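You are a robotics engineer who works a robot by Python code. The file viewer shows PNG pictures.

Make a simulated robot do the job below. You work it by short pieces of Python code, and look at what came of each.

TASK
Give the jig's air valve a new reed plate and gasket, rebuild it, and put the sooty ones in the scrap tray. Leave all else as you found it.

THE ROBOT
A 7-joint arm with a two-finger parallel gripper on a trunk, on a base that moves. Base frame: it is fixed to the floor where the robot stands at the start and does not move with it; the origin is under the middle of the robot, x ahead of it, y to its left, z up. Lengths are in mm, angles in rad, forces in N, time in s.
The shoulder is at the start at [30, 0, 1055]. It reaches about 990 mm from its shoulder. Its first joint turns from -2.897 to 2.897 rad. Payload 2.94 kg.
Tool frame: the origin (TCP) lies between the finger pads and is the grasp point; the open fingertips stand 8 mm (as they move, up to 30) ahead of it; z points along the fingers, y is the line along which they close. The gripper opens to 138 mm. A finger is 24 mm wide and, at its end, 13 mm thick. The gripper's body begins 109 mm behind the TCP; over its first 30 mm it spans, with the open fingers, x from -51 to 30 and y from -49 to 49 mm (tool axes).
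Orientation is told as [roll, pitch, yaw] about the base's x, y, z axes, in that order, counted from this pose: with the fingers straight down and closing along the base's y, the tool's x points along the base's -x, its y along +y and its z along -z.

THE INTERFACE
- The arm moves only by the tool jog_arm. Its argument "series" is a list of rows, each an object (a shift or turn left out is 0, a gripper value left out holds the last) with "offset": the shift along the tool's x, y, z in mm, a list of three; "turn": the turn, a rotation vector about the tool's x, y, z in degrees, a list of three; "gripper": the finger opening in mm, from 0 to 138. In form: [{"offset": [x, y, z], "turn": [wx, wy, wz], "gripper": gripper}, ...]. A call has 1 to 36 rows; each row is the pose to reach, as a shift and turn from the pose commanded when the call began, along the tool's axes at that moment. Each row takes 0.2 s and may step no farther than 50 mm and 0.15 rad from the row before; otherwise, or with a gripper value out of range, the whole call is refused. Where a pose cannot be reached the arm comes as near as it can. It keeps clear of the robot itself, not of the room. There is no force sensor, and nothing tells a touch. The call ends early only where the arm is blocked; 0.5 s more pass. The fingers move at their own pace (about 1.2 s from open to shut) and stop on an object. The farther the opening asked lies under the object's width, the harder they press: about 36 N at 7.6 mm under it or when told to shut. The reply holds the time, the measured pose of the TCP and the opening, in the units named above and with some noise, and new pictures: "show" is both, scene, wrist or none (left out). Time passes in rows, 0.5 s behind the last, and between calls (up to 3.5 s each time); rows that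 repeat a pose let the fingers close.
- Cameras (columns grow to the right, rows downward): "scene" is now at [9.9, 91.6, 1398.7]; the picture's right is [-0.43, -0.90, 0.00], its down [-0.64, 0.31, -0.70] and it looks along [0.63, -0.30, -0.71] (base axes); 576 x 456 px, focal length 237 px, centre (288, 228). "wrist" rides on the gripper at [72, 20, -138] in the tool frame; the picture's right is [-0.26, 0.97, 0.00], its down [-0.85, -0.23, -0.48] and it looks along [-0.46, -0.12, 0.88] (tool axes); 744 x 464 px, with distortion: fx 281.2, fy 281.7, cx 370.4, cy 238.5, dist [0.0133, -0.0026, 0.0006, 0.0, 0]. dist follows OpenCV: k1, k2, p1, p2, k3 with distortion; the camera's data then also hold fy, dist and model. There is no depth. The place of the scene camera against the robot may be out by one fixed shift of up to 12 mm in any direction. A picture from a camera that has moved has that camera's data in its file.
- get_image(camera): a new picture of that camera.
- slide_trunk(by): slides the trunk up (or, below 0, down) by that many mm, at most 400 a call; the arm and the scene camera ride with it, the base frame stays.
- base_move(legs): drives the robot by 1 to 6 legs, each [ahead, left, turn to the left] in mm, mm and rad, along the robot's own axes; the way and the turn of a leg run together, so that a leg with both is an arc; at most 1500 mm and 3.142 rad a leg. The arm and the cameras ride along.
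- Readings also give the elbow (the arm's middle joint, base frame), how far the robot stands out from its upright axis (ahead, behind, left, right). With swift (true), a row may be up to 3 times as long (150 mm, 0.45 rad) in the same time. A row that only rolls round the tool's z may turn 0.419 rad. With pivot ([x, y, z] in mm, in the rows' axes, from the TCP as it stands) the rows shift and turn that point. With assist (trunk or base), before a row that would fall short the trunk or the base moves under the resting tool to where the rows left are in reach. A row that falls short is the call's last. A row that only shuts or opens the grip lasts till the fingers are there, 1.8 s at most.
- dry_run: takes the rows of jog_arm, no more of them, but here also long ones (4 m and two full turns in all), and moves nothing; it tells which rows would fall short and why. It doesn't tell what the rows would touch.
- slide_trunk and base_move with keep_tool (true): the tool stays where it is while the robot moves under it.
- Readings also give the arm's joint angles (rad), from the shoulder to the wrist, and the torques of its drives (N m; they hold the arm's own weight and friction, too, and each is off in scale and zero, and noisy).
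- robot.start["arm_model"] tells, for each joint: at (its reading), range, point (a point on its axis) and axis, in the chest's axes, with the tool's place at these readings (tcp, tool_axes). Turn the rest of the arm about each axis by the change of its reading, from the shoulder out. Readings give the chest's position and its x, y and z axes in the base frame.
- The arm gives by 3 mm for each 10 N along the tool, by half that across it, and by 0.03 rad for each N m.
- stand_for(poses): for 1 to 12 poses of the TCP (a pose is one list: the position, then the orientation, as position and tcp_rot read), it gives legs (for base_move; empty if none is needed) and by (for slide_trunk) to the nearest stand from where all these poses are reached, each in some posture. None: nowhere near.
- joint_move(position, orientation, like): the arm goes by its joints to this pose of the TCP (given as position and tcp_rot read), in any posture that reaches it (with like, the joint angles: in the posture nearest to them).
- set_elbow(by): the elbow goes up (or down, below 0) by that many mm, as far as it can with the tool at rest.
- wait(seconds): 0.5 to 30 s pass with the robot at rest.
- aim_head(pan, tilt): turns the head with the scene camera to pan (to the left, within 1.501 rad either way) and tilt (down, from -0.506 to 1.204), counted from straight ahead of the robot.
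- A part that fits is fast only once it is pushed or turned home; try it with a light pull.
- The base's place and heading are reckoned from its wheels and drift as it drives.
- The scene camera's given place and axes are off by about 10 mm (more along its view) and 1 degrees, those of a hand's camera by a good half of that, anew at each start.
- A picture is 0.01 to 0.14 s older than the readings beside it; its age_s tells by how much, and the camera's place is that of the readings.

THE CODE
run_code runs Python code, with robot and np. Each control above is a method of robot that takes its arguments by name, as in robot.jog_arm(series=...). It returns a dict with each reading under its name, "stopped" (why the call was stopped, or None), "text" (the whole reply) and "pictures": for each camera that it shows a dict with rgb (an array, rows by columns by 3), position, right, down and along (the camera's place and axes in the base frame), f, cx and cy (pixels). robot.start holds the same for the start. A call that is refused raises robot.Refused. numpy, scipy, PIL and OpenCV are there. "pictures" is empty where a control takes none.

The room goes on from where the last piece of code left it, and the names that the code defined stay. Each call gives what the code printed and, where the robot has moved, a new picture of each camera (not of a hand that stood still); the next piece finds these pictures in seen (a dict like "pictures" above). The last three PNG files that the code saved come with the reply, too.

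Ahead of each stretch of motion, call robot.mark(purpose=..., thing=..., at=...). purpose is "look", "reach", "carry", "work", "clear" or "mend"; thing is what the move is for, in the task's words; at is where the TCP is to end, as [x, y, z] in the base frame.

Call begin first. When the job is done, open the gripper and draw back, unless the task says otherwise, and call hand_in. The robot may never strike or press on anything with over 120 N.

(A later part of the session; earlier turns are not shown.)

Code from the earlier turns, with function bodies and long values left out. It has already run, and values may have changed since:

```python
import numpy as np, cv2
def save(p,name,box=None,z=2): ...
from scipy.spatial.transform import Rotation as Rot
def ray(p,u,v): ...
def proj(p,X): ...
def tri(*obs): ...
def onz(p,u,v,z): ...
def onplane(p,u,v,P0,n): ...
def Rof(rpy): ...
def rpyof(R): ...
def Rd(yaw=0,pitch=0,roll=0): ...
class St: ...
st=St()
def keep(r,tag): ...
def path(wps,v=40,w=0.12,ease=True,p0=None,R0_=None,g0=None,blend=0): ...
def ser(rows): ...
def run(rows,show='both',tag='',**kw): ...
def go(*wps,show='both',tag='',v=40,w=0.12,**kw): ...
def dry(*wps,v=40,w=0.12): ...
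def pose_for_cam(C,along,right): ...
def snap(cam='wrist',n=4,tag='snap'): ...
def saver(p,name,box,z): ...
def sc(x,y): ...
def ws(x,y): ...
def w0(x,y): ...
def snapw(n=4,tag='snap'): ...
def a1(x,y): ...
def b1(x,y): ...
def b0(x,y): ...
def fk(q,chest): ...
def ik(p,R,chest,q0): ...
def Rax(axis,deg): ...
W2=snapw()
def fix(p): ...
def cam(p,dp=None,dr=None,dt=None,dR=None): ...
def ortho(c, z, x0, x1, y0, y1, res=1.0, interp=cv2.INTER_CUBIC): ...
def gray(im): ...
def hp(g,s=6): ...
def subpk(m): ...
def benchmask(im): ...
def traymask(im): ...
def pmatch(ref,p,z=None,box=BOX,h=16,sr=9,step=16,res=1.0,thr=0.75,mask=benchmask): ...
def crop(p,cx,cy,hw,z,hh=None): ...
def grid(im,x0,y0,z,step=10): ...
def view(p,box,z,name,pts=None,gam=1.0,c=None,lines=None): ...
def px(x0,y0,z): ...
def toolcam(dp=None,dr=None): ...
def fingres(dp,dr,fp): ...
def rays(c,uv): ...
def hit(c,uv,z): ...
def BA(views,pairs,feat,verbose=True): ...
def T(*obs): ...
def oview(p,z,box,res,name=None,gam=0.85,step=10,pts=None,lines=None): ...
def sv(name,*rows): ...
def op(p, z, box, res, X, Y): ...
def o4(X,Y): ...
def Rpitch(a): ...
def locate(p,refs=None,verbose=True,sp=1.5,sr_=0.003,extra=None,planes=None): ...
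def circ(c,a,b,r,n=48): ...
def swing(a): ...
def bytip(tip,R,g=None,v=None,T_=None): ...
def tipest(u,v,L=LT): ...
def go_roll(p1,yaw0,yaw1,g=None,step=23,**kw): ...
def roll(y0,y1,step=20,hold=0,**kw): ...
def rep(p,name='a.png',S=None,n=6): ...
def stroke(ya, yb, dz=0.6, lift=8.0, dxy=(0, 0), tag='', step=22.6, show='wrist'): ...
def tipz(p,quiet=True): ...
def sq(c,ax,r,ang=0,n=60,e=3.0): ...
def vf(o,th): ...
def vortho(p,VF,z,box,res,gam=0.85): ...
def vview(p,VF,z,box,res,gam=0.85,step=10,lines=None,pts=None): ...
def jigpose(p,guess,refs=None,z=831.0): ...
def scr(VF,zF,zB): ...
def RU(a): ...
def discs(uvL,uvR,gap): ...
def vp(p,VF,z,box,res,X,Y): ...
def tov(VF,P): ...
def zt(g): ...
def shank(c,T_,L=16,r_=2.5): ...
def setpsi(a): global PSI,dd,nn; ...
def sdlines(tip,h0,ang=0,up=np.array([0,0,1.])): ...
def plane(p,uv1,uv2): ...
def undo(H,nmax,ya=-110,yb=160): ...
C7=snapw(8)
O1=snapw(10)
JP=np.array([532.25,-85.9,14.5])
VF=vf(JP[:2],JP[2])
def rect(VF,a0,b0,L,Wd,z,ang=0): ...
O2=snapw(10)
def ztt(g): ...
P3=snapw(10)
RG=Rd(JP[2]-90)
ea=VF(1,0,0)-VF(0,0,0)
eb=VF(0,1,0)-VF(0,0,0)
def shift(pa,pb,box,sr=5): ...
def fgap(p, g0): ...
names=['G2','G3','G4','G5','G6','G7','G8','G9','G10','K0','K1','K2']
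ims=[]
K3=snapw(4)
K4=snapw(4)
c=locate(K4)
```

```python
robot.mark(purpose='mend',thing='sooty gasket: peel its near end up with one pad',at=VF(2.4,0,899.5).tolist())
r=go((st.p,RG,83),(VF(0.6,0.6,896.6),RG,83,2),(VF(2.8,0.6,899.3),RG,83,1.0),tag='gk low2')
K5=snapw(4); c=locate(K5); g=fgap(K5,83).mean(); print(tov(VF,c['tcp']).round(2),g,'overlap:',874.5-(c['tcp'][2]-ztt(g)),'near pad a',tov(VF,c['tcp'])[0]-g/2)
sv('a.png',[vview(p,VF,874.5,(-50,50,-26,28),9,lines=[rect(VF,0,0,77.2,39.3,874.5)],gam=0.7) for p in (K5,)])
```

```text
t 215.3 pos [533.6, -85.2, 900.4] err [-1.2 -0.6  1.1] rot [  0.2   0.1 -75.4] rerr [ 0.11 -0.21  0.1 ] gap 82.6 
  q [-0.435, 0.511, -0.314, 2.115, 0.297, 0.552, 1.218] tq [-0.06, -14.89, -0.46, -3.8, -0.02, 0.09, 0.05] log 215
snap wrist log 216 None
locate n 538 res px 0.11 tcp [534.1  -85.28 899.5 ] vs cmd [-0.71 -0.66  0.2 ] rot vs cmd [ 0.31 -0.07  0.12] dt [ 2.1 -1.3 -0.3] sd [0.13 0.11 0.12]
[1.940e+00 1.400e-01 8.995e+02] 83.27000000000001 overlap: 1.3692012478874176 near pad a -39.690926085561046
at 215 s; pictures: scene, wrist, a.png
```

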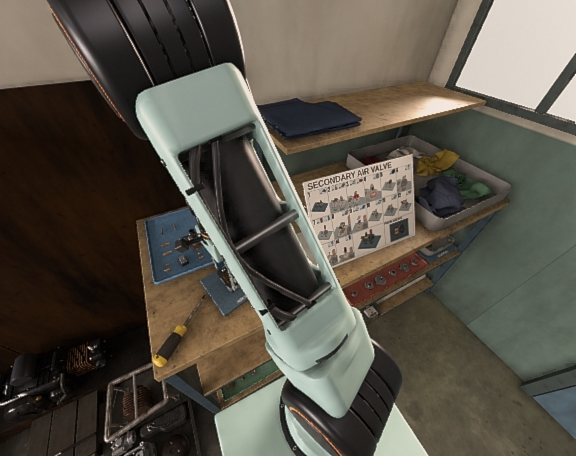

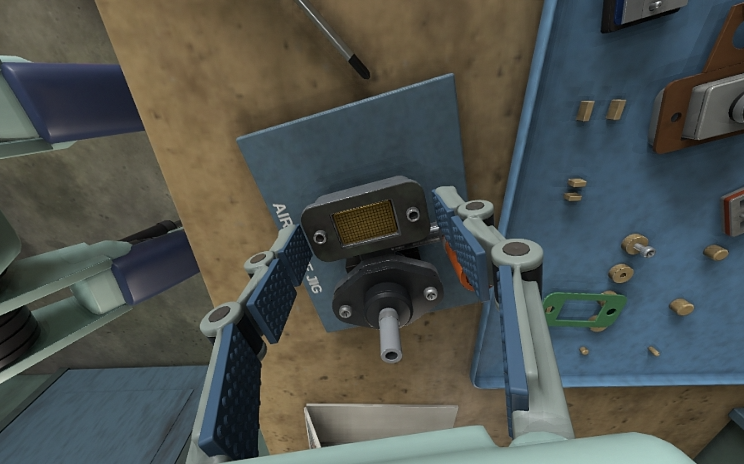

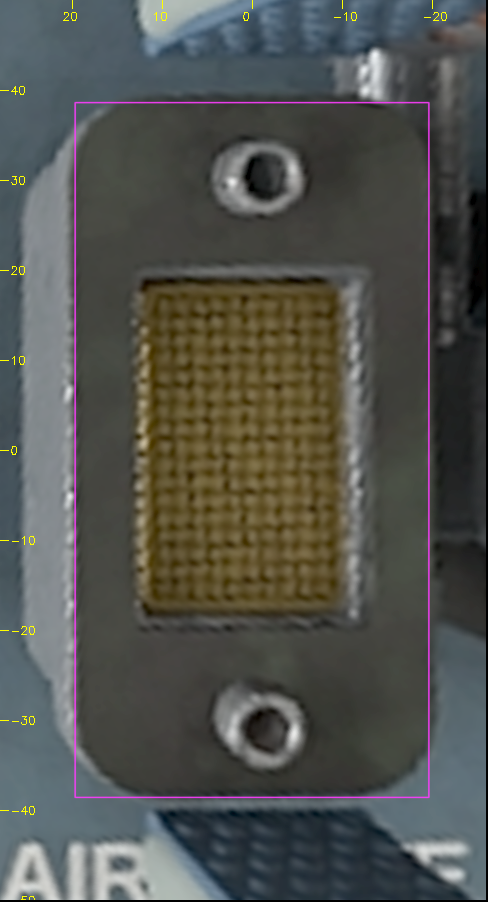

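```python
r=go((VF(5.9,0.6,899.45),RG,83,0.6),tag='gk push')
K6=snapw(4); c=locate(K6); g=fgap(K6,83); print(tov(VF,c['tcp']).round(2),g,'overlap:',874.5-(c['tcp'][2]-ztt(g[0])),'near pad a',tov(VF,c['tcp'])[0]-g[0]/2); jigpose(K6,JP)
sv('a.png',[vview(p,VF,874.5,(-50,50,-26,28),9,lines=[rect(VF,0,0,77.2,39.3,874.5)],gam=0.7) for p in (K5,K6)])
```

```text
t 216.6 pos [535.7, -84.9, 900.7] err [-2.1 -1.1  1.2] rot [  0.1   0.1 -75.4] rerr [ 0.07 -0.04  0.1 ] gap 83.1 
  q [-0.435, 0.517, -0.314, 2.105, 0.295, 0.562, 1.22] tq [0.08, -13.92, -0.46, -4.18, 0.06, -0.23, 0.05] log 218
snap wrist log 219 None
locate n 544 res px 0.11 tcp [536.41 -84.73 900.58] vs cmd [-1.4  -0.89  1.13] rot vs cmd [0.28 0.05 0.13] dt [ 1.9 -0.2  0.3] sd [0.13 0.11 0.12]
[4.3200e+00 9.0000e-02 9.0058e+02] [83.68 83.41] overlap: 0.2202379209755918 near pad a -37.520338295567676
jig [531.55 -86.63  14.52] 54 0.18
at 217 s; pictures: scene, wrist, a.png
```

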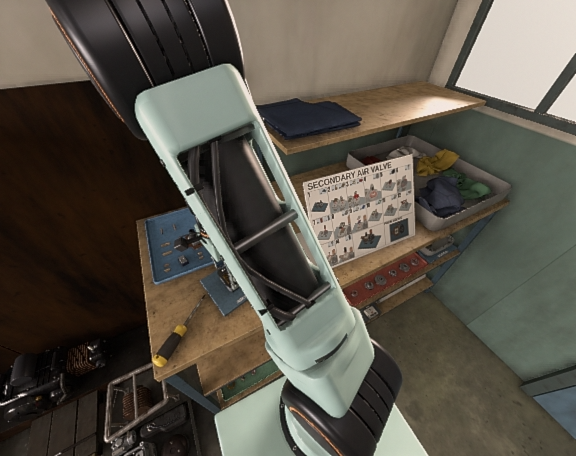

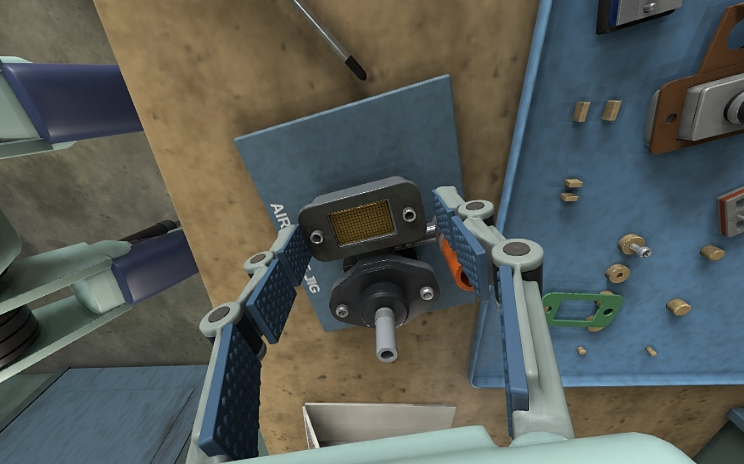

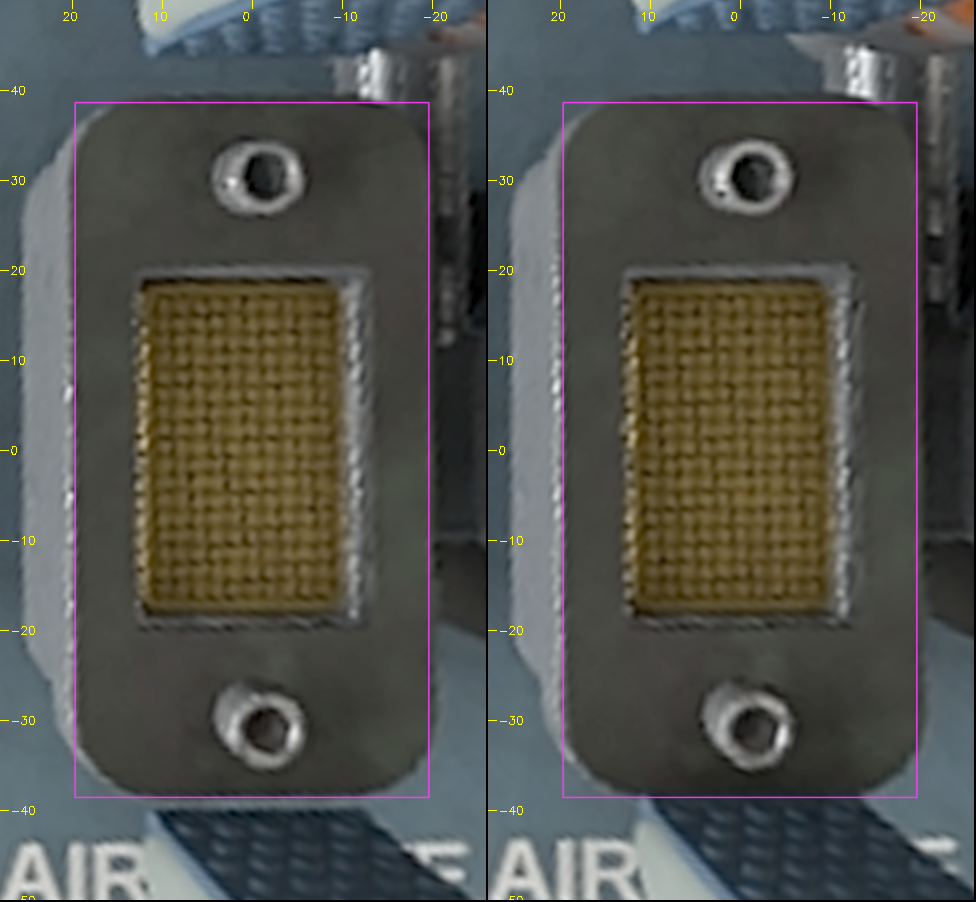

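```python
r=go((VF(5.9,0.6,905.0),RG,83,0.9),tag='gk peel2')
K7=snapw(4); c=locate(K7); g=fgap(K7,83); print(tov(VF,c['tcp']).round(2),g,'tip z:',(c['tcp'][2]-ztt(g[0])),'near pad a',tov(VF,c['tcp'])[0]-g[0]/2); jigpose(K7,JP)
sv('a.png',[vview(p,VF,874.5,(-50,50,-26,28),9,lines=[rect(VF,0,0,77.2,39.3,874.5)],gam=0.7) for p in (K6,K7)])
```

```text
t 218.2 pos [536.8, -85.3, 905.3] err [-1.  -1.5  0.3] rot [  0.2   0.1 -75.4] rerr [ 0.1  -0.15  0.1 ] gap 82.8 
  q [-0.438, 0.506, -0.319, 2.105, 0.29, 0.569, 1.223] tq [0.37, -14.89, -0.64, -4.19, -0.02, 0.11, 0.01] log 221
snap wrist log 222 None
locate n 588 res px 0.1 tcp [536.53 -84.82 904.31] vs cmd [-1.28 -0.97 -0.69] rot vs cmd [ 0.28 -0.05  0.13] dt [ 1.3 -1.4 -0.5] sd [0.14 0.11 0.13]
[ 4.4200e+00 -2.0000e-02  9.0431e+02] [83.3  83.22] tip z: 877.9420380902385 near pad a -37.23340327164327
jig [531.54 -86.61  14.51] 53 0.18
at 218 s; pictures: scene, wrist, a.png
```

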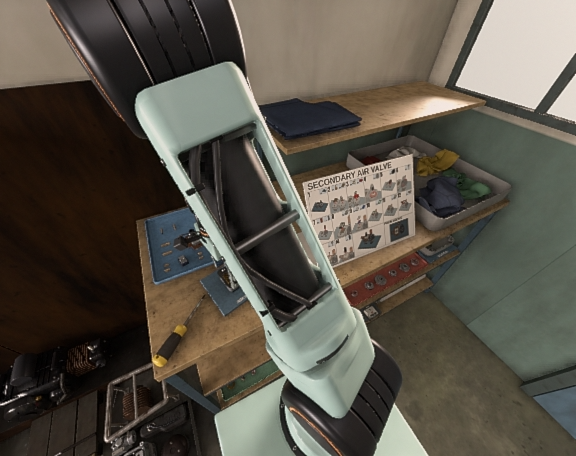

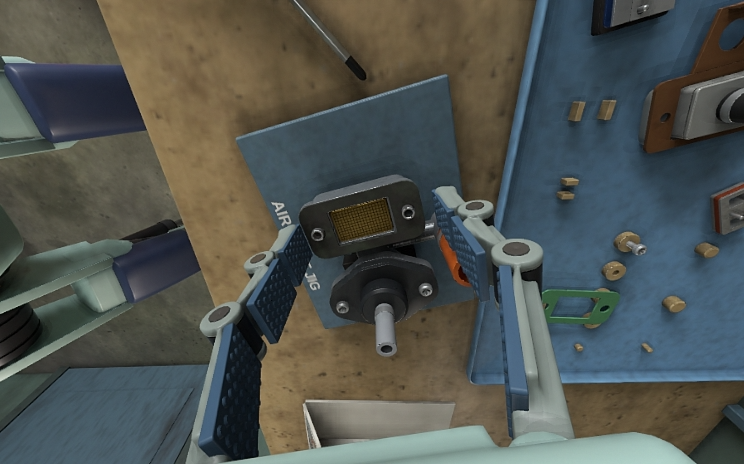

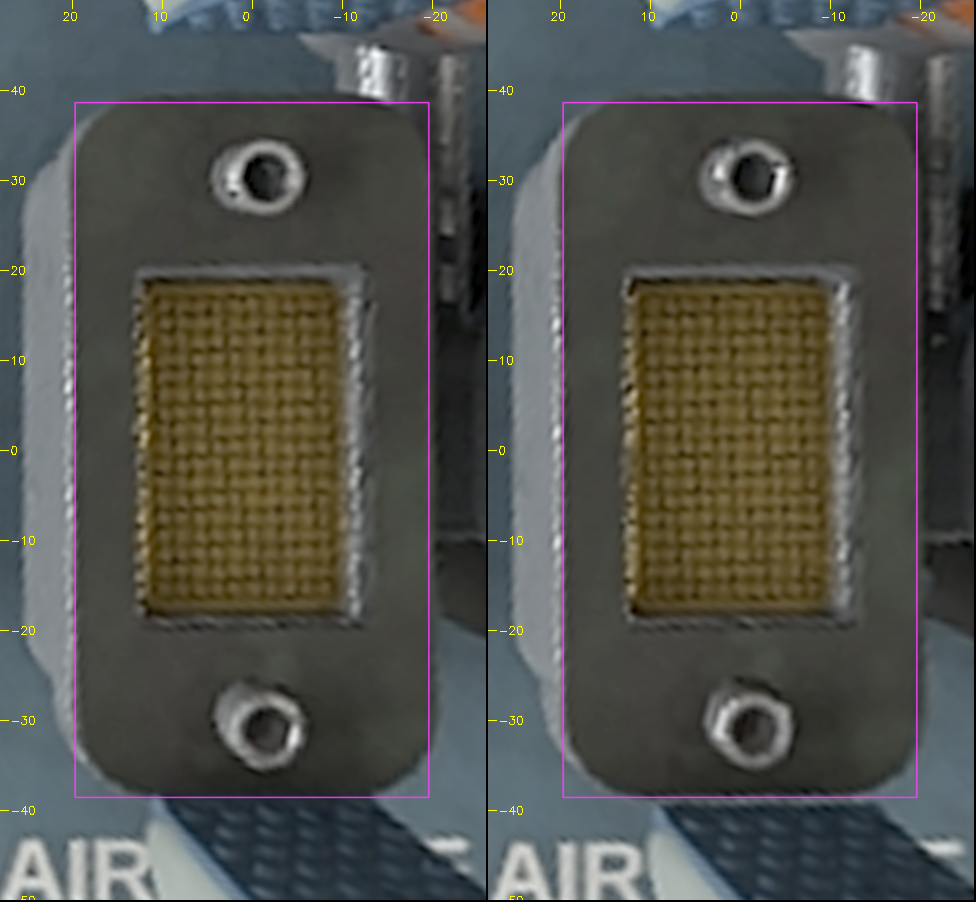

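```python
robot.mark(purpose='mend',thing='sooty gasket: deeper centred pinch at its ends',at=VF(0.15,0,897.85).tolist())
r=go((VF(0.55,0.5,903.0),RG,83,3),(VF(0.55,0.5,894.8),RG,83,2.8),(VF(0.55,0.5,897.7),RG,83,1.5),tag='gk deep')
K8=snapw(4); c=locate(K8); g=fgap(K8,83); print(tov(VF,c['tcp']).round(2),g,'overlap at 77:',874.5-(c['tcp'][2]-ztt(77))); jigpose(K8,JP)
sv('a.png',[vview(p,VF,874.5,(-50,50,-26,28),9,lines=[rect(VF,0,0,77.2,39.3,874.5)],gam=0.7) for p in (K8,)])
```

```text
t 219.9 pos [530.7, -86.0, 899.0] err [-2.  -0.7  1.3] rot [  0.2   0.1 -75.3] rerr [ 0.11 -0.21  0.16] gap 82.8 
  q [-0.433, 0.51, -0.312, 2.126, 0.298, 0.543, 1.215] tq [0.16, -15.18, -0.57, -3.33, 0.05, -0.09, -0.01] log 224
snap wrist log 225 None
locate n 530 res px 0.1 tcp [531.56 -85.85 898.05] vs cmd [-1.09 -0.58  0.35] rot vs cmd [ 0.31 -0.05  0.13] dt [ 1.1 -1.1 -0.9] sd [0.14 0.11 0.13]
[-6.5000e-01  2.2000e-01  8.9805e+02] [83.27 83.3 ] overlap at 77: 3.806588540230223
jig [531.54 -86.7   14.47] 54 0.17
at 220 s; pictures: scene, wrist, a.png
```

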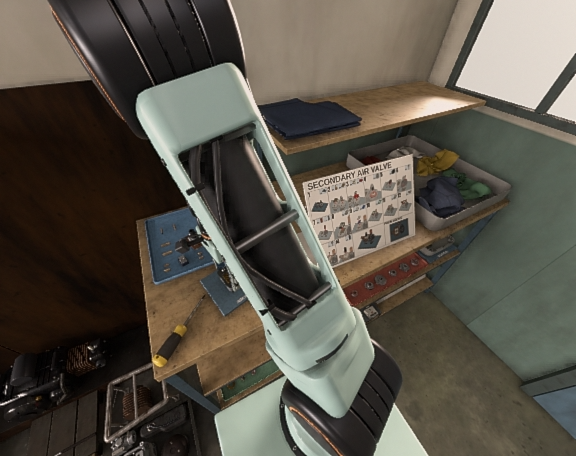

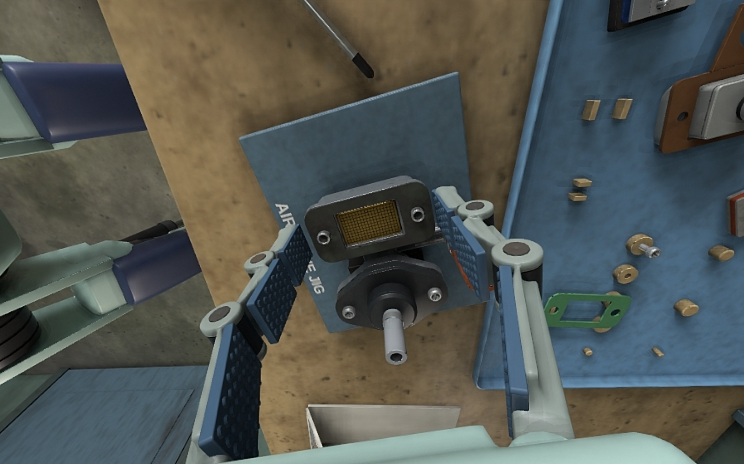

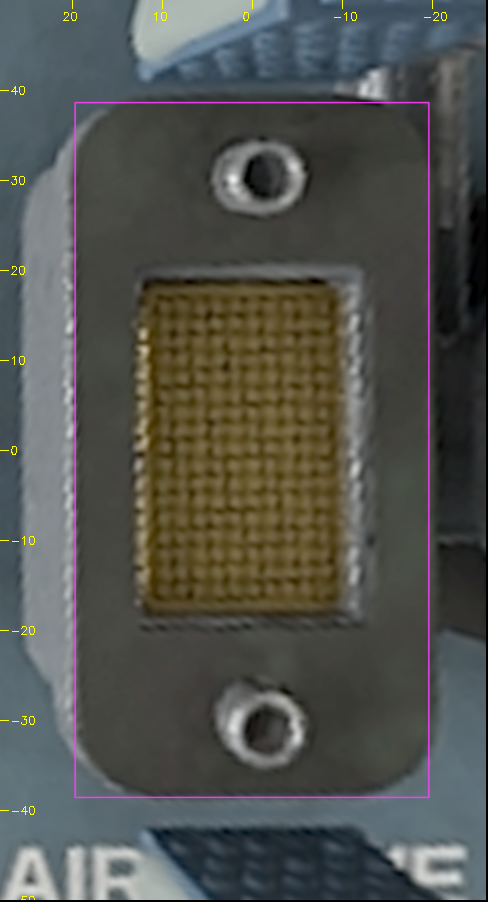

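```python
p1=VF(1.15,0.5,897.5)
r=go((p1,RG,83),(p1,RG,75.0),tag='gk pinch deep')
K9=snapw(4); c=locate(K9); g=fgap(K9,76); print(tov(VF,c['tcp']).round(2),g,'overlap at 77:',874.5-(c['tcp'][2]-ztt(77))); jigpose(K9,JP)
sv('a.png',[vview(p,VF,874.5,(-50,50,-26,28),9,lines=[rect(VF,0,0,77.2,39.3,874.5)],gam=0.7) for p in (K8,K9)])
```

```text
t 220.8 pos [531.8, -86.2, 898.7] err [-1.4 -1.1  1.2] rot [  0.2   0.  -75.3] rerr [ 0.06 -0.22  0.16] gap 77.9 
  q [-0.435, 0.513, -0.312, 2.122, 0.297, 0.545, 1.218] tq [-0.19, -15.2, -0.67, -3.84, -0.06, 0.15, 0.1] log 227
snap wrist log 228 None
locate n 529 res px 0.12 tcp [532.23 -85.41 898.22] vs cmd [-1.01 -0.28  0.72] rot vs cmd [ 0.27 -0.05  0.1 ] dt [ 1.9 -0.5 -1. ] sd [0.13 0.11 0.12]
[1.0000e-01 4.8000e-01 8.9822e+02] [78.12 78.28] overlap at 77: 3.6286700886309973
jig [531.54 -86.63  14.45] 54 0.19
at 221 s; pictures: scene, wrist, a.png
```

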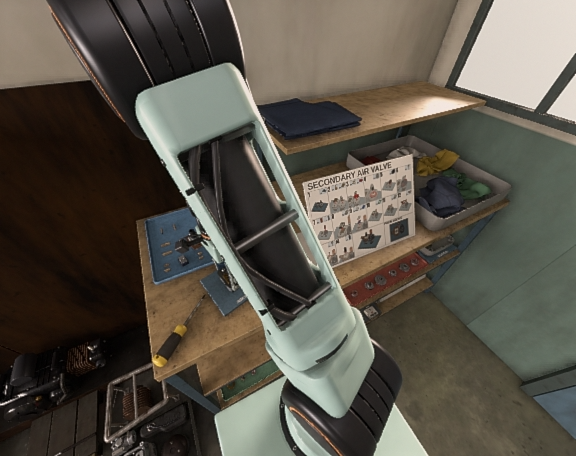

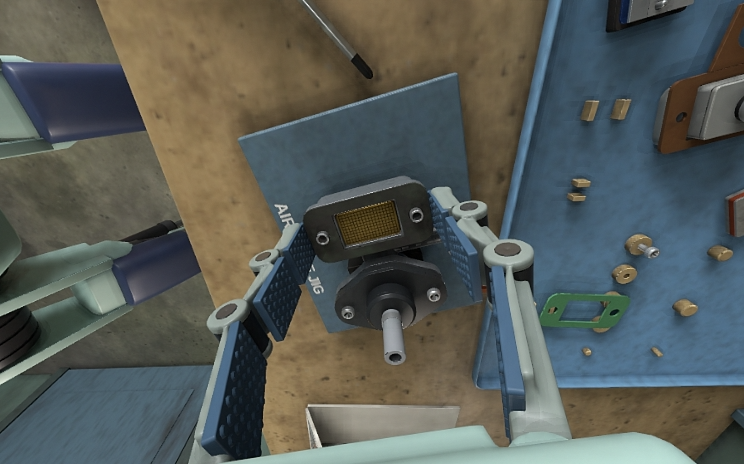

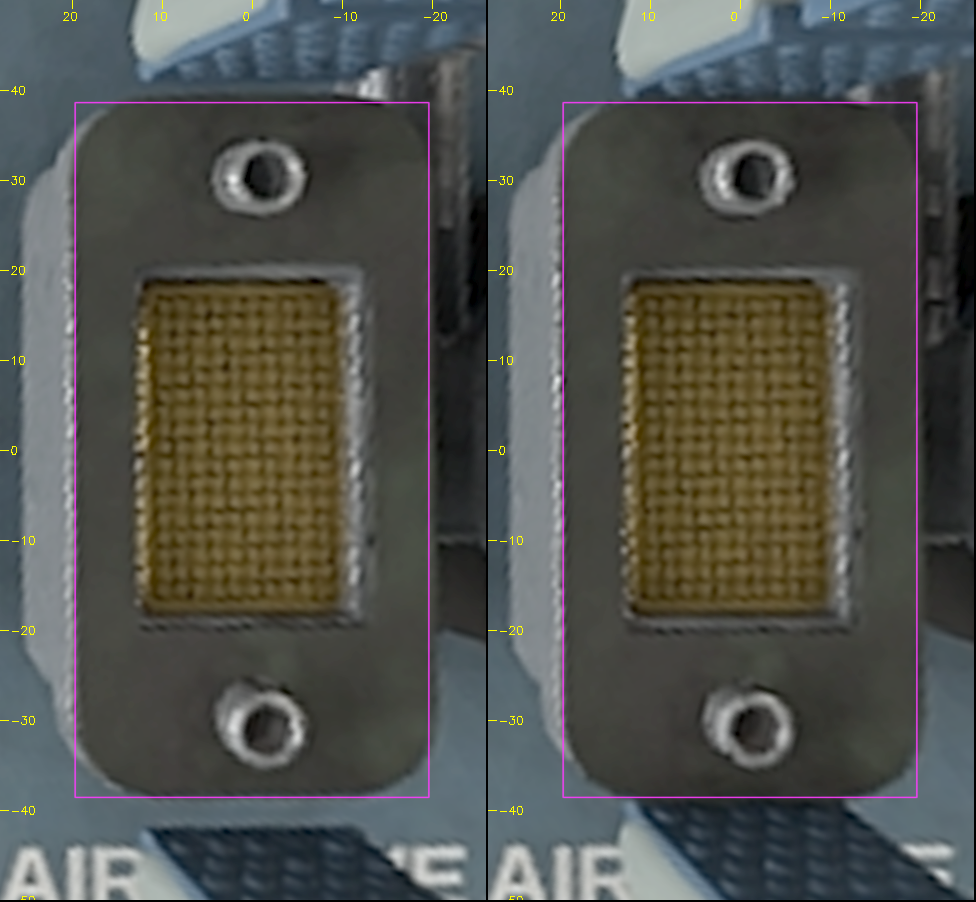

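```python
robot.mark(purpose='work',thing='sooty gasket: lift it off its dowels',at=VF(0.1,0.4,903).tolist())
r=go((VF(1.15,0.5,902.7),RG,75.0,1.0),tag='gk lift deep')
K10=snapw(4); c=locate(K10); g=fgap(K10,76); print(tov(VF,c['tcp']).round(2),g,'tip z',(c['tcp'][2]-ztt(77))); jigpose(K10,JP)
sv('a.png',[vview(p,VF,874.5,(-50,50,-45,28),7,lines=[rect(VF,0,0,77.2,39.3,874.5)],gam=0.7) for p in (K9,K10)])
```

```text
t 222.6 pos [533.1, -85.3, 904.5] err [-0.1 -0.2  1.8] rot [  0.2   0.  -75.3] rerr [ 0.06 -0.22  0.16] gap 77.9 
  q [-0.435, 0.501, -0.319, 2.119, 0.291, 0.559, 1.22] tq [0.08, -14.28, -0.53, -3.49, -0.03, 0.06, 0.05] log 230
snap wrist log 231 None
locate n 588 res px 0.1 tcp [533.6  -87.11 903.7 ] vs cmd [ 0.36 -1.98  1.  ] rot vs cmd [ 0.27 -0.15  0.11] dt [ 2.1 -2.  -0.5] sd [0.14 0.11 0.13]
[  1.01  -1.51 903.7 ] [78.11 78.13] tip z 876.3502473450476
jig [531.48 -86.64  14.47] 55 0.16
at 223 s; pictures: scene, wrist, a.png
```

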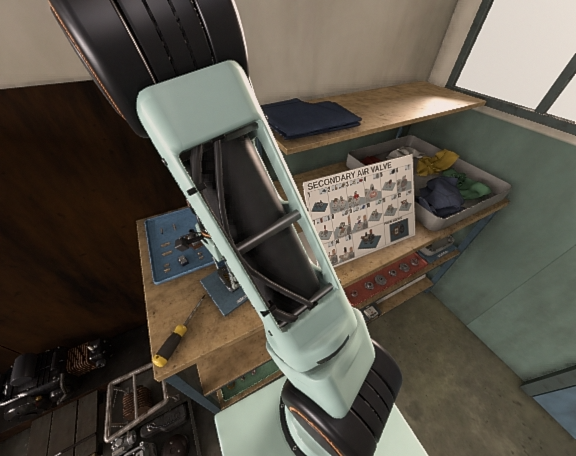

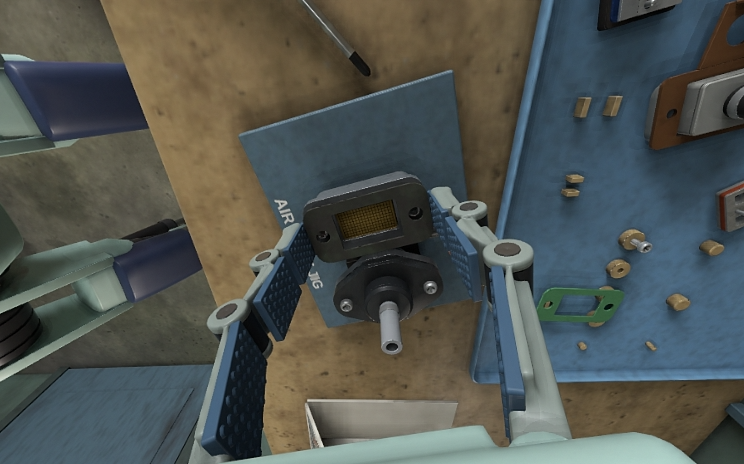

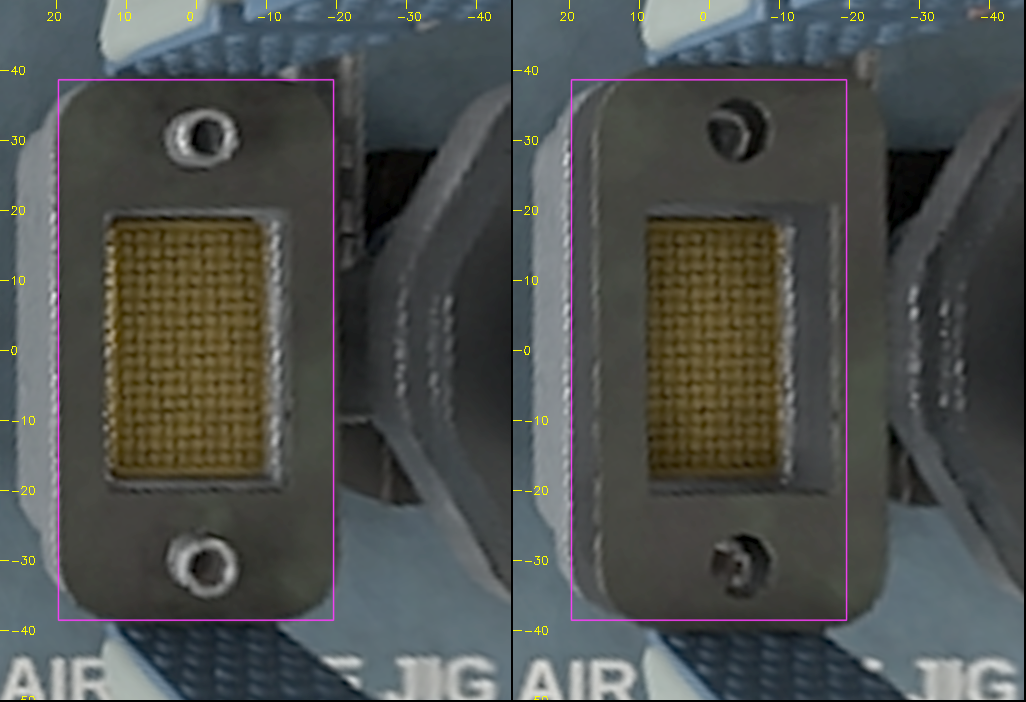

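```python
robot.mark(purpose='carry',thing='sooty gasket',at=[774,78.5,854.5])
RD=Rd(-90)
r=go((st.p+[0,0,10],RG,75,5),(st.p+[10,12,34],RG,75,14),((640,0,940),Rd(-82),75,26),((745,62,915),RD,75,26),((772,77,885),RD,75,16),((774,78.5,868),RD,75,9),tag='gk over D')
K11=snapw(4); c=locate(K11)
sv('a.png',[oview(K11,829.4,(700,850,20,135),6)])
```

```text
t 227.0 pos [774.4, 76.9, 868.1] err [ 0.4 -1.6  0.1] rot [  0.2  -0.1 -89.9] rerr [-0.06 -0.23  0.1 ] gap 77.9 
  q [-0.482, 1.223, -0.361, 0.792, 0.368, 1.168, 1.773] tq [-0.01, -25.69, -1.13, -5.77, 0.05, -0.04, 0.02] log 233
snap wrist log 234 None
locate n 218 res px 0.1 tcp [773.91  78.59 867.75] vs cmd [-0.09  0.09 -0.25] rot vs cmd [ 0.12 -0.28  0.1 ] dt [ 1.9  0.9 -0.6] sd [0.16 0.15 0.14]
at 227 s; pictures: scene, wrist, a.png
```

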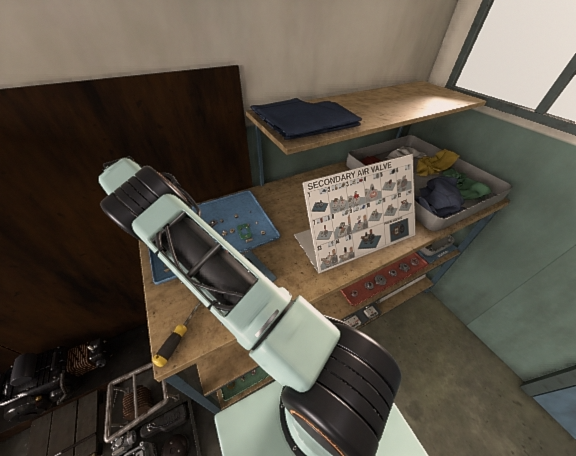

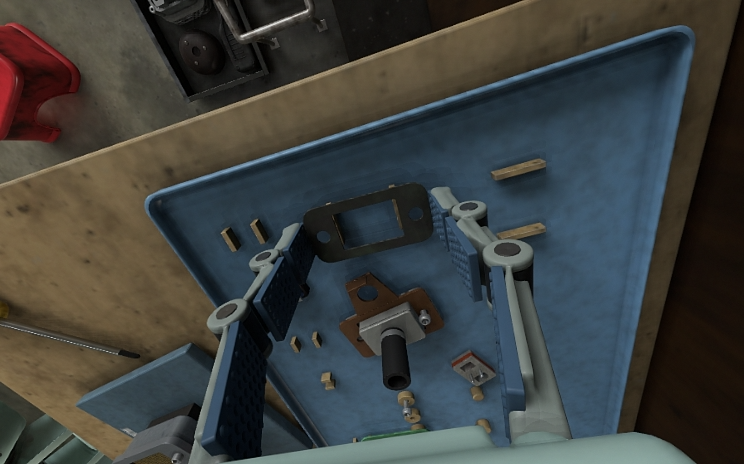

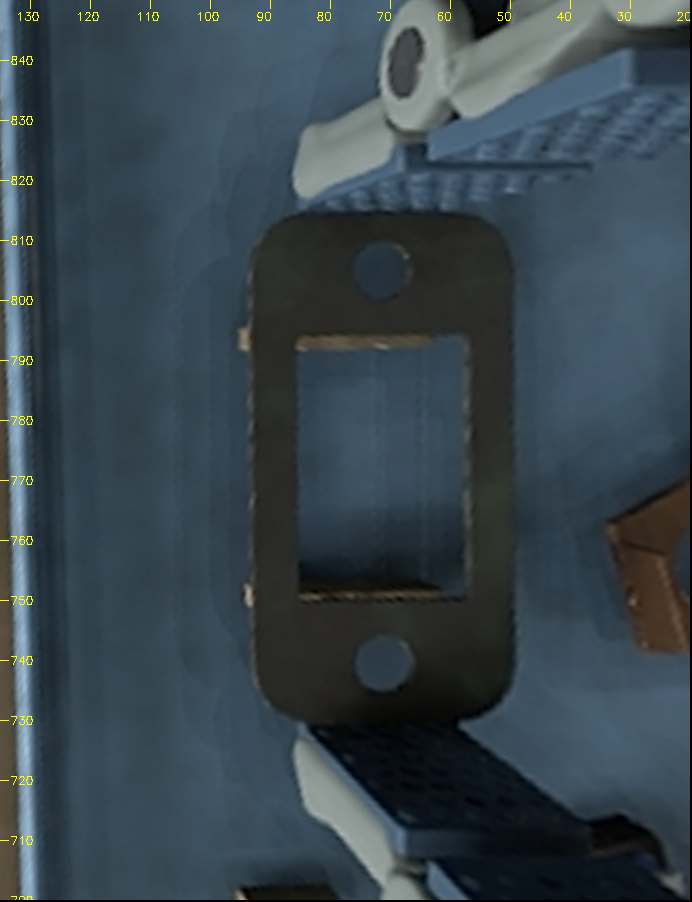

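```python
for n in ['O1','O2','O3','O4','O5','P1','P2','P3','W1','W2','V1','V2','V3','C5','C6','C7','G1']:
    p=globals()[n]; c=cam(p); print(n,c['tcp'].round(1),np.degrees(rpyof(c['R'])).round(1),p['gap'], proj(c,[827.7,-97.9,831])[0].round(0))
sv('a.png',[vview(O1,VF,879.1,(-45,45,-30,30),7,gam=0.7),vview(O2,VF,879.1,(-45,45,-30,30),7,gam=0.7)])
sv('b.png',[oview(p,831,(795,860,-130,-65),7) for p in (K11,C7)],[oview(p,831,(795,860,-130,-65),7) for p in (P3,W2)])
```

```text
O1 [532.9 -86.9 934.8] [-0.   0.  14.6] 52.2 [363. 394.]
O2 [532.3 -85.  912.8] [-0.1 -0.  14.6] 28.1 [361. 410.]
O3 [532.7 -86.2 904.2] [-0.  -0.1 14.6] 28.1 [362. 417.]
O4 [531.7 -85.8 904.3] [-0.  -0.  14.6] 23.1 [362. 418.]
O5 [531.6 -85.9 908.1] [-0.  -0.  14.6] 23.1 [362. 414.]
P1 [689.2  32.5 861.6] [-0.1  0.  14.5] 23.1 [222. 365.]
P2 [690.5  32.8 856.2] [-0.1 -0.  14.6] 23.1 [218. 369.]
P3 [689.3  33.  878.9] [-0.  -0.1 14.6] 32.2 [230. 348.]
W1 [ 389.9 -111.8 1060.8] [-0.5  0.1 -0.1] 137.8 [435. 372.]
W2 [ 491.5 -264.6 1160.7] [0.  0.1 0.1] 137.8 [490. 284.]
V1 [527.9 -90.2 969.7] [-0.3  0.5  0. ] 69.5 [418. 371.]
V2 [564.5 -79.2 969.9] [-0.2  0.  90.3] 47.6 [125. 219.]
V3 [ 894.9 -104.6  903.9] [-17.    0.6  91.4] 46.3 [493. 190.]
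C5 [766.2 -21.2 892.8] [-0.1  0.1 14.6] 19.1 [279. 271.]
C6 [765.7 -21.7 880.9] [-0.1 -0.  14.6] 19.1 [275. 280.]
C7 [762.5 -22.9 922.6] [-0.1 -0.1 14.6] 33.8 [290. 256.]
G1 [533.8 -83.1 914.2] [ -0.1   0.3 -75.4] 85.7 [728. 207.]
at 227 s; pictures: a.png, b.png
```

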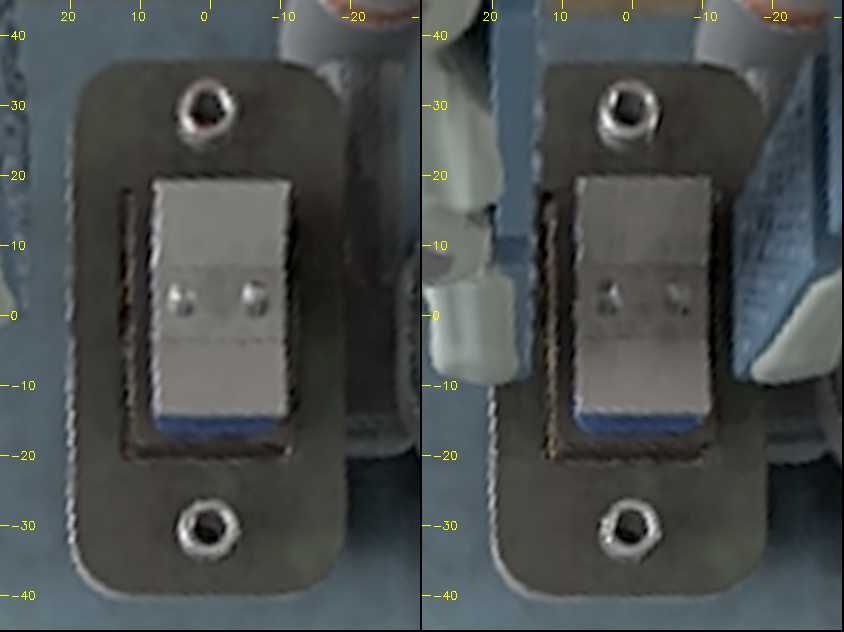

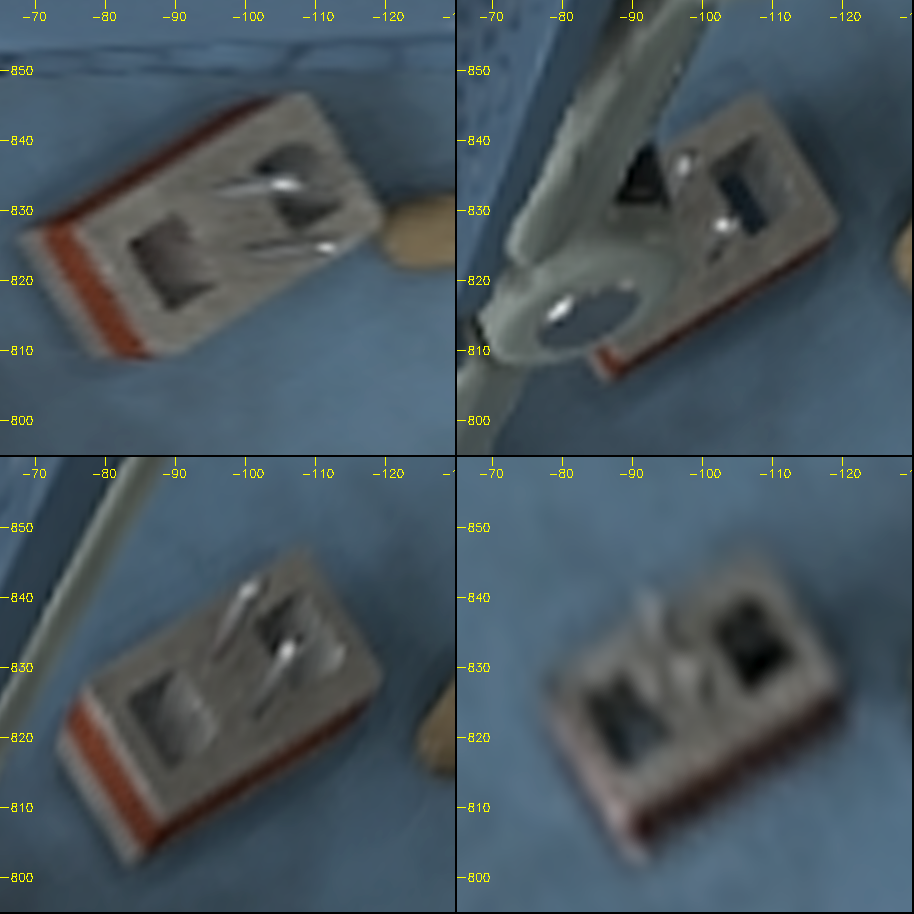

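```python
GK_REST=np.array([774,78.5,854.4])
r=go((GK_REST+[0,0,4],RD,75,5),(GK_REST,RD,75,2),(GK_REST,RD,75),(GK_REST,RD,86),tag='gk released',show='wrist')
K12=st.W
NP=np.array([827.7,-97.9,855.4]); RN=Rd(-58.9)
robot.mark(purpose='reach',thing='new reed plate',at=NP.tolist())
r=go((GK_REST+[0,0,14],RD,86,14),((785,55,912),Rd(-86),70,28),((808,-20,928),Rd(-74),48,34),((825,-85,905),Rd(-61),36,30),(NP+[0,0,26],RN,36,16),(NP+[0,0,17],RN,36,9),tag='over new plate')
N1=snapw(4); c=locate(N1)
PF=vf((827.7,-97.9),-58.9)
sv('a.png',[vview(N1,PF,831,(-35,35,-30,30),10,lines=[rect(PF,0,0,38,23.5,831)],gam=0.75)])
```

```text
t 228.8 pos [773.7, 78.1, 855.8] err [-0.3 -0.4  1.4] rot [  0.2   0.1 -89.9] rerr [ 0.06 -0.23  0.1 ] gap 85.7 
  q [-0.478, 1.246, -0.358, 0.787, 0.372, 1.15, 1.773] tq [0.34, -25.62, -1.27, -5.81, 0.01, -0.03, 0.02] log 235
t 231.7 pos [826.5, -99.2, 874.2] err [-1.2 -1.3  1.8] rot [  0.1   0.2 -58.9] rerr [ 0.21 -0.01 -0.  ] gap 35.4 
  q [-0.154, 1.295, -0.267, 0.606, 0.274, 1.262, 1.019] tq [0.44, -25.61, -0.75, -6.44, 0.03, -0.09, 0.06] log 237
snap wrist log 238 None
locate n 392 res px 0.11 tcp [827.07 -98.37 873.67] vs cmd [-0.63 -0.47  1.27] rot vs cmd [0.37 0.11 0.1 ] dt [ 0.8  0.6 -0.2] sd [0.09 0.08 0.14]
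at 232 s; pictures: scene, wrist, a.png
```

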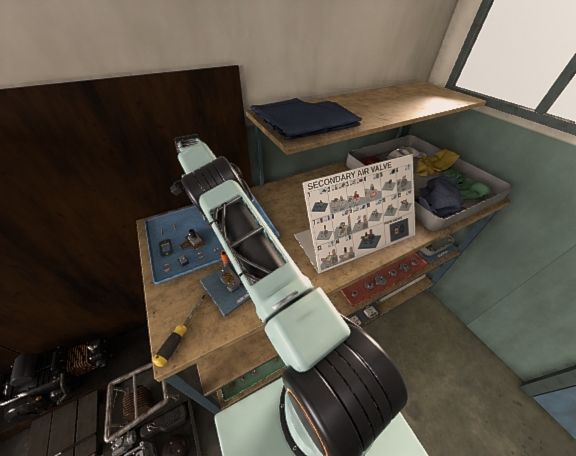

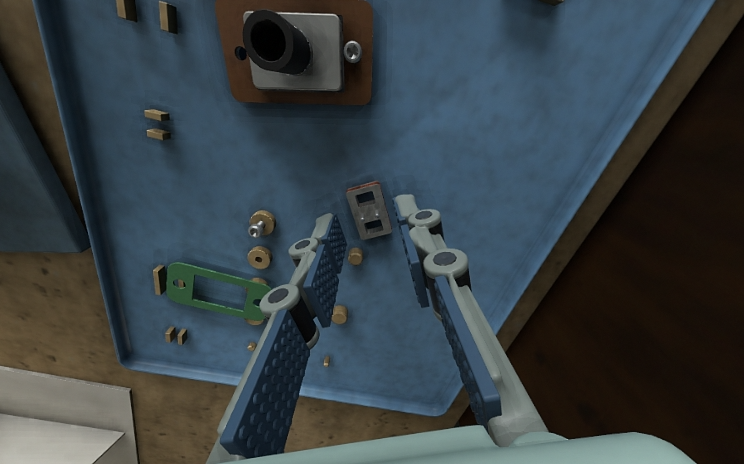

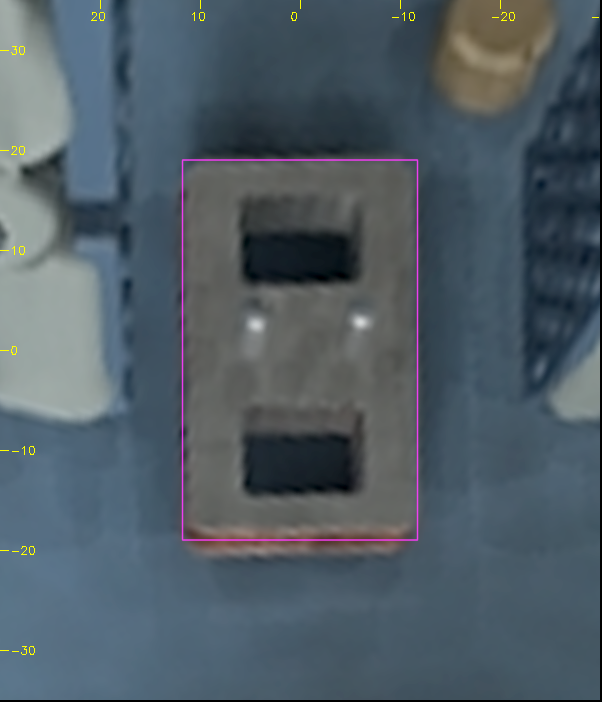

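```python
tg=PF(0.5,-0.15,855.3)-(c['tcp']-st.p)
r=go((tg+[0,0,4],RN,31,8),(tg,RN,31,2.5),(tg,RN,31),(tg,RN,19.5),tag='new plate gripped')
N2=snapw(4); c=locate(N2); print(tov(PF,c['tcp']).round(2),fgap(N2,24))
sv('a.png',[vview(N2,PF,831,(-35,35,-30,30),10,lines=[rect(PF,0.5,-0.15,37.3,23.7,831)],gam=0.75)])
```

```text
t 233.1 pos [828.1, -98.4, 855.0] err [-0.4 -0.5  1. ] rot [  0.1   0.2 -58.9] rerr [ 0.18  0.04 -0.  ] gap 23.3 
  q [-0.152, 1.33, -0.265, 0.59, 0.274, 1.243, 1.023] tq [0.25, -26.02, -0.48, -6.31, 0.04, 0.0, -0.01] log 240
snap wrist log 241 None
locate n 301 res px 0.13 tcp [827.7  -97.75 854.47] vs cmd [-0.77  0.19  0.43] rot vs cmd [0.37 0.14 0.08] dt [ 1.1 -0.3  1. ] sd [0.08 0.07 0.12]
[-1.3000e-01  7.0000e-02  8.5447e+02] [16.19 23.42]
at 233 s; pictures: scene, wrist, a.png
```

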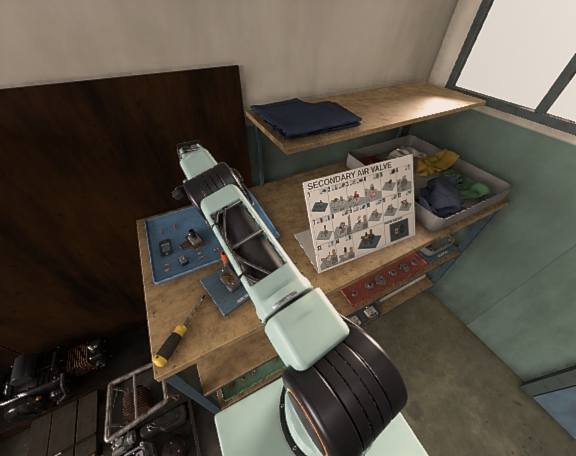

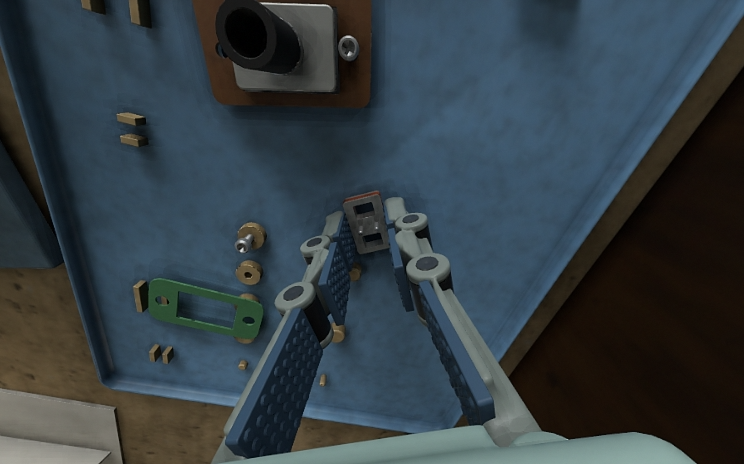

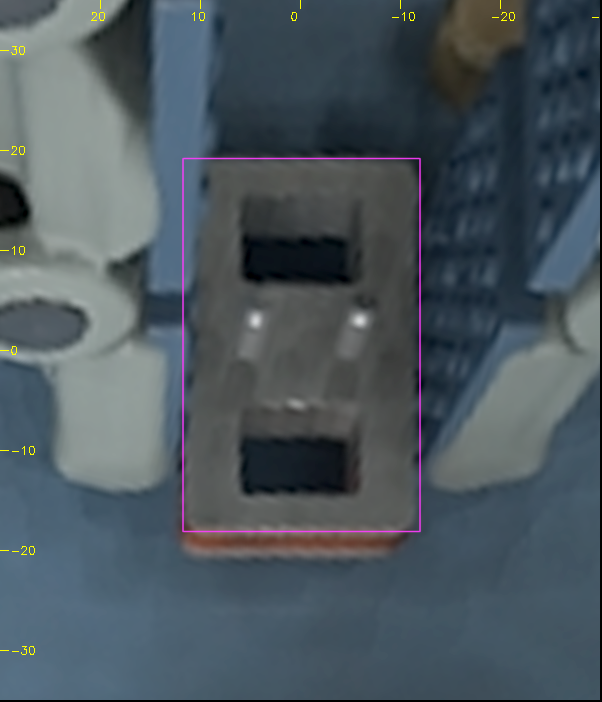

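```python
RV=Rd(14.5)
robot.mark(purpose='carry',thing='new reed plate',at=VF(-0.6,0.15,902.6).tolist())
r=go((st.p+[0,0,8],RN,19.5,8),(st.p+[-8,1,36],Rd(-52),19.5,18),((765,-90,940),Rd(-32),19.5,32),((660,-74,964),Rd(-6),19.5,38),((565,-76,955),Rd(11),19.5,34),(VF(2,1,932),RV,19.5,20),(VF(-0.6,0.15,916),RV,19.5,10),(VF(-0.6,0.15,908.5),RV,19.5,4),tag='plate over pocket')
N3=snapw(4); c=locate(N3); print(tov(VF,c['tcp']).round(2),shift(N2,N3,(352,198,382,245),6))
zt_=c['tcp'][2]-(854.47-831)
sv('a.png',[vview(N3,VF,zt_,(-42,42,-30,30),8,lines=[rect(VF,0,0,37.3,23.7,zt_)],gam=0.75),vview(N3,VF,873,(-42,42,-30,30),8,lines=[rect(VF,0,0,39,25,873),rect(VF,0,0,78,40,873)],gam=0.75)])
```

```text
t 237.2 pos [532.7, -86.8, 909.1] err [ 1.1 -0.9  0.6] rot [ 0.2  0.1 14.4] rerr [ 0.21  0.11 -0.12] gap 23.3 
  q [-0.201, 0.469, -0.047, 2.115, 0.049, 0.56, -0.134] tq [0.42, -15.51, 0.76, -3.49, 0.02, 0.01, 0.04] log 243
snap wrist log 244 None
locate n 1138 res px 0.06 tcp [531.48 -86.96 909.71] vs cmd [-0.15 -1.05  1.21] rot vs cmd [ 0.21  0.34 -0.05] dt [ 0.4 -0.3 -0.2] sd [0.11 0.16 0.1 ]
[-1.0100e+00 -8.3000e-01  9.0971e+02] (np.float32(0.41), np.float32(0.23), 0.58)
at 237 s; pictures: scene, wrist, a.png
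```

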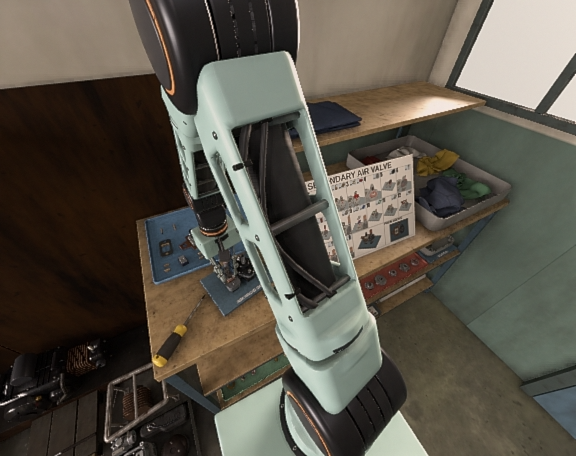

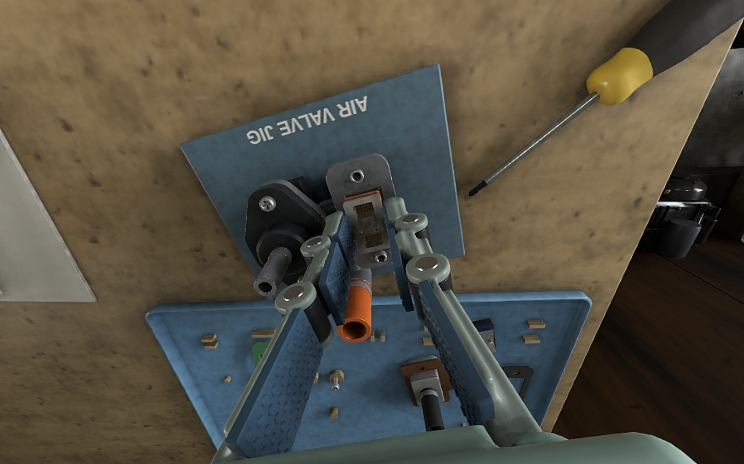

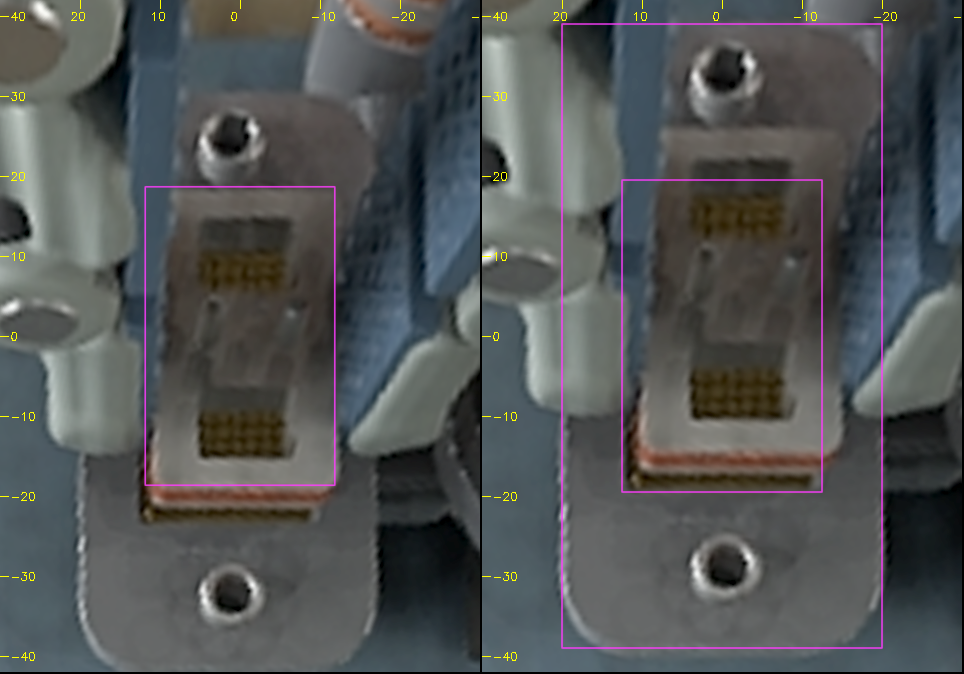

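```python
r=go((st.p+ea*0.25+eb*1.0+[0,0,-4.7],RV,19.5,1.7),tag='plate at rim')
N4=snapw(4); c=locate(N4); print(tov(VF,c['tcp']).round(2),shift(N3,N4,(352,198,382,245),6))
zt_=c['tcp'][2]-(854.47-831)
sv('a.png',[vview(N4,VF,zt_,(-42,42,-30,30),8,lines=[rect(VF,0,0,37.3,23.7,zt_)],gam=0.75),vview(N4,VF,873,(-42,42,-30,30),8,lines=[rect(VF,0,0,39,25,873),rect(VF,0,0,78,40,873)],gam=0.75)])
```

```text
t 238.1 pos [530.8, -85.5, 905.1] err [-0.8 -0.6  1.3] rot [ 0.2  0.2 14.4] rerr [ 0.18  0.22 -0.12] gap 23.3 
  q [-0.202, 0.478, -0.045, 2.119, 0.049, 0.548, -0.133] tq [-0.04, -15.15, 0.39, -3.88, -0.04, 0.1, 0.02] log 246
snap wrist log 247 None
locate n 1047 res px 0.07 tcp [530.43 -86.26 904.63] vs cmd [-1.19 -1.38  0.83] rot vs cmd [ 0.21  0.36 -0.07] dt [ 0.7 -0.3  0.2] sd [0.11 0.16 0.1 ]
[-1.8500e+00  1.1000e-01  9.0463e+02] (np.float32(-0.04), np.float32(0.02), 0.97)
at 238 s; pictures: scene, wrist, a.png
```

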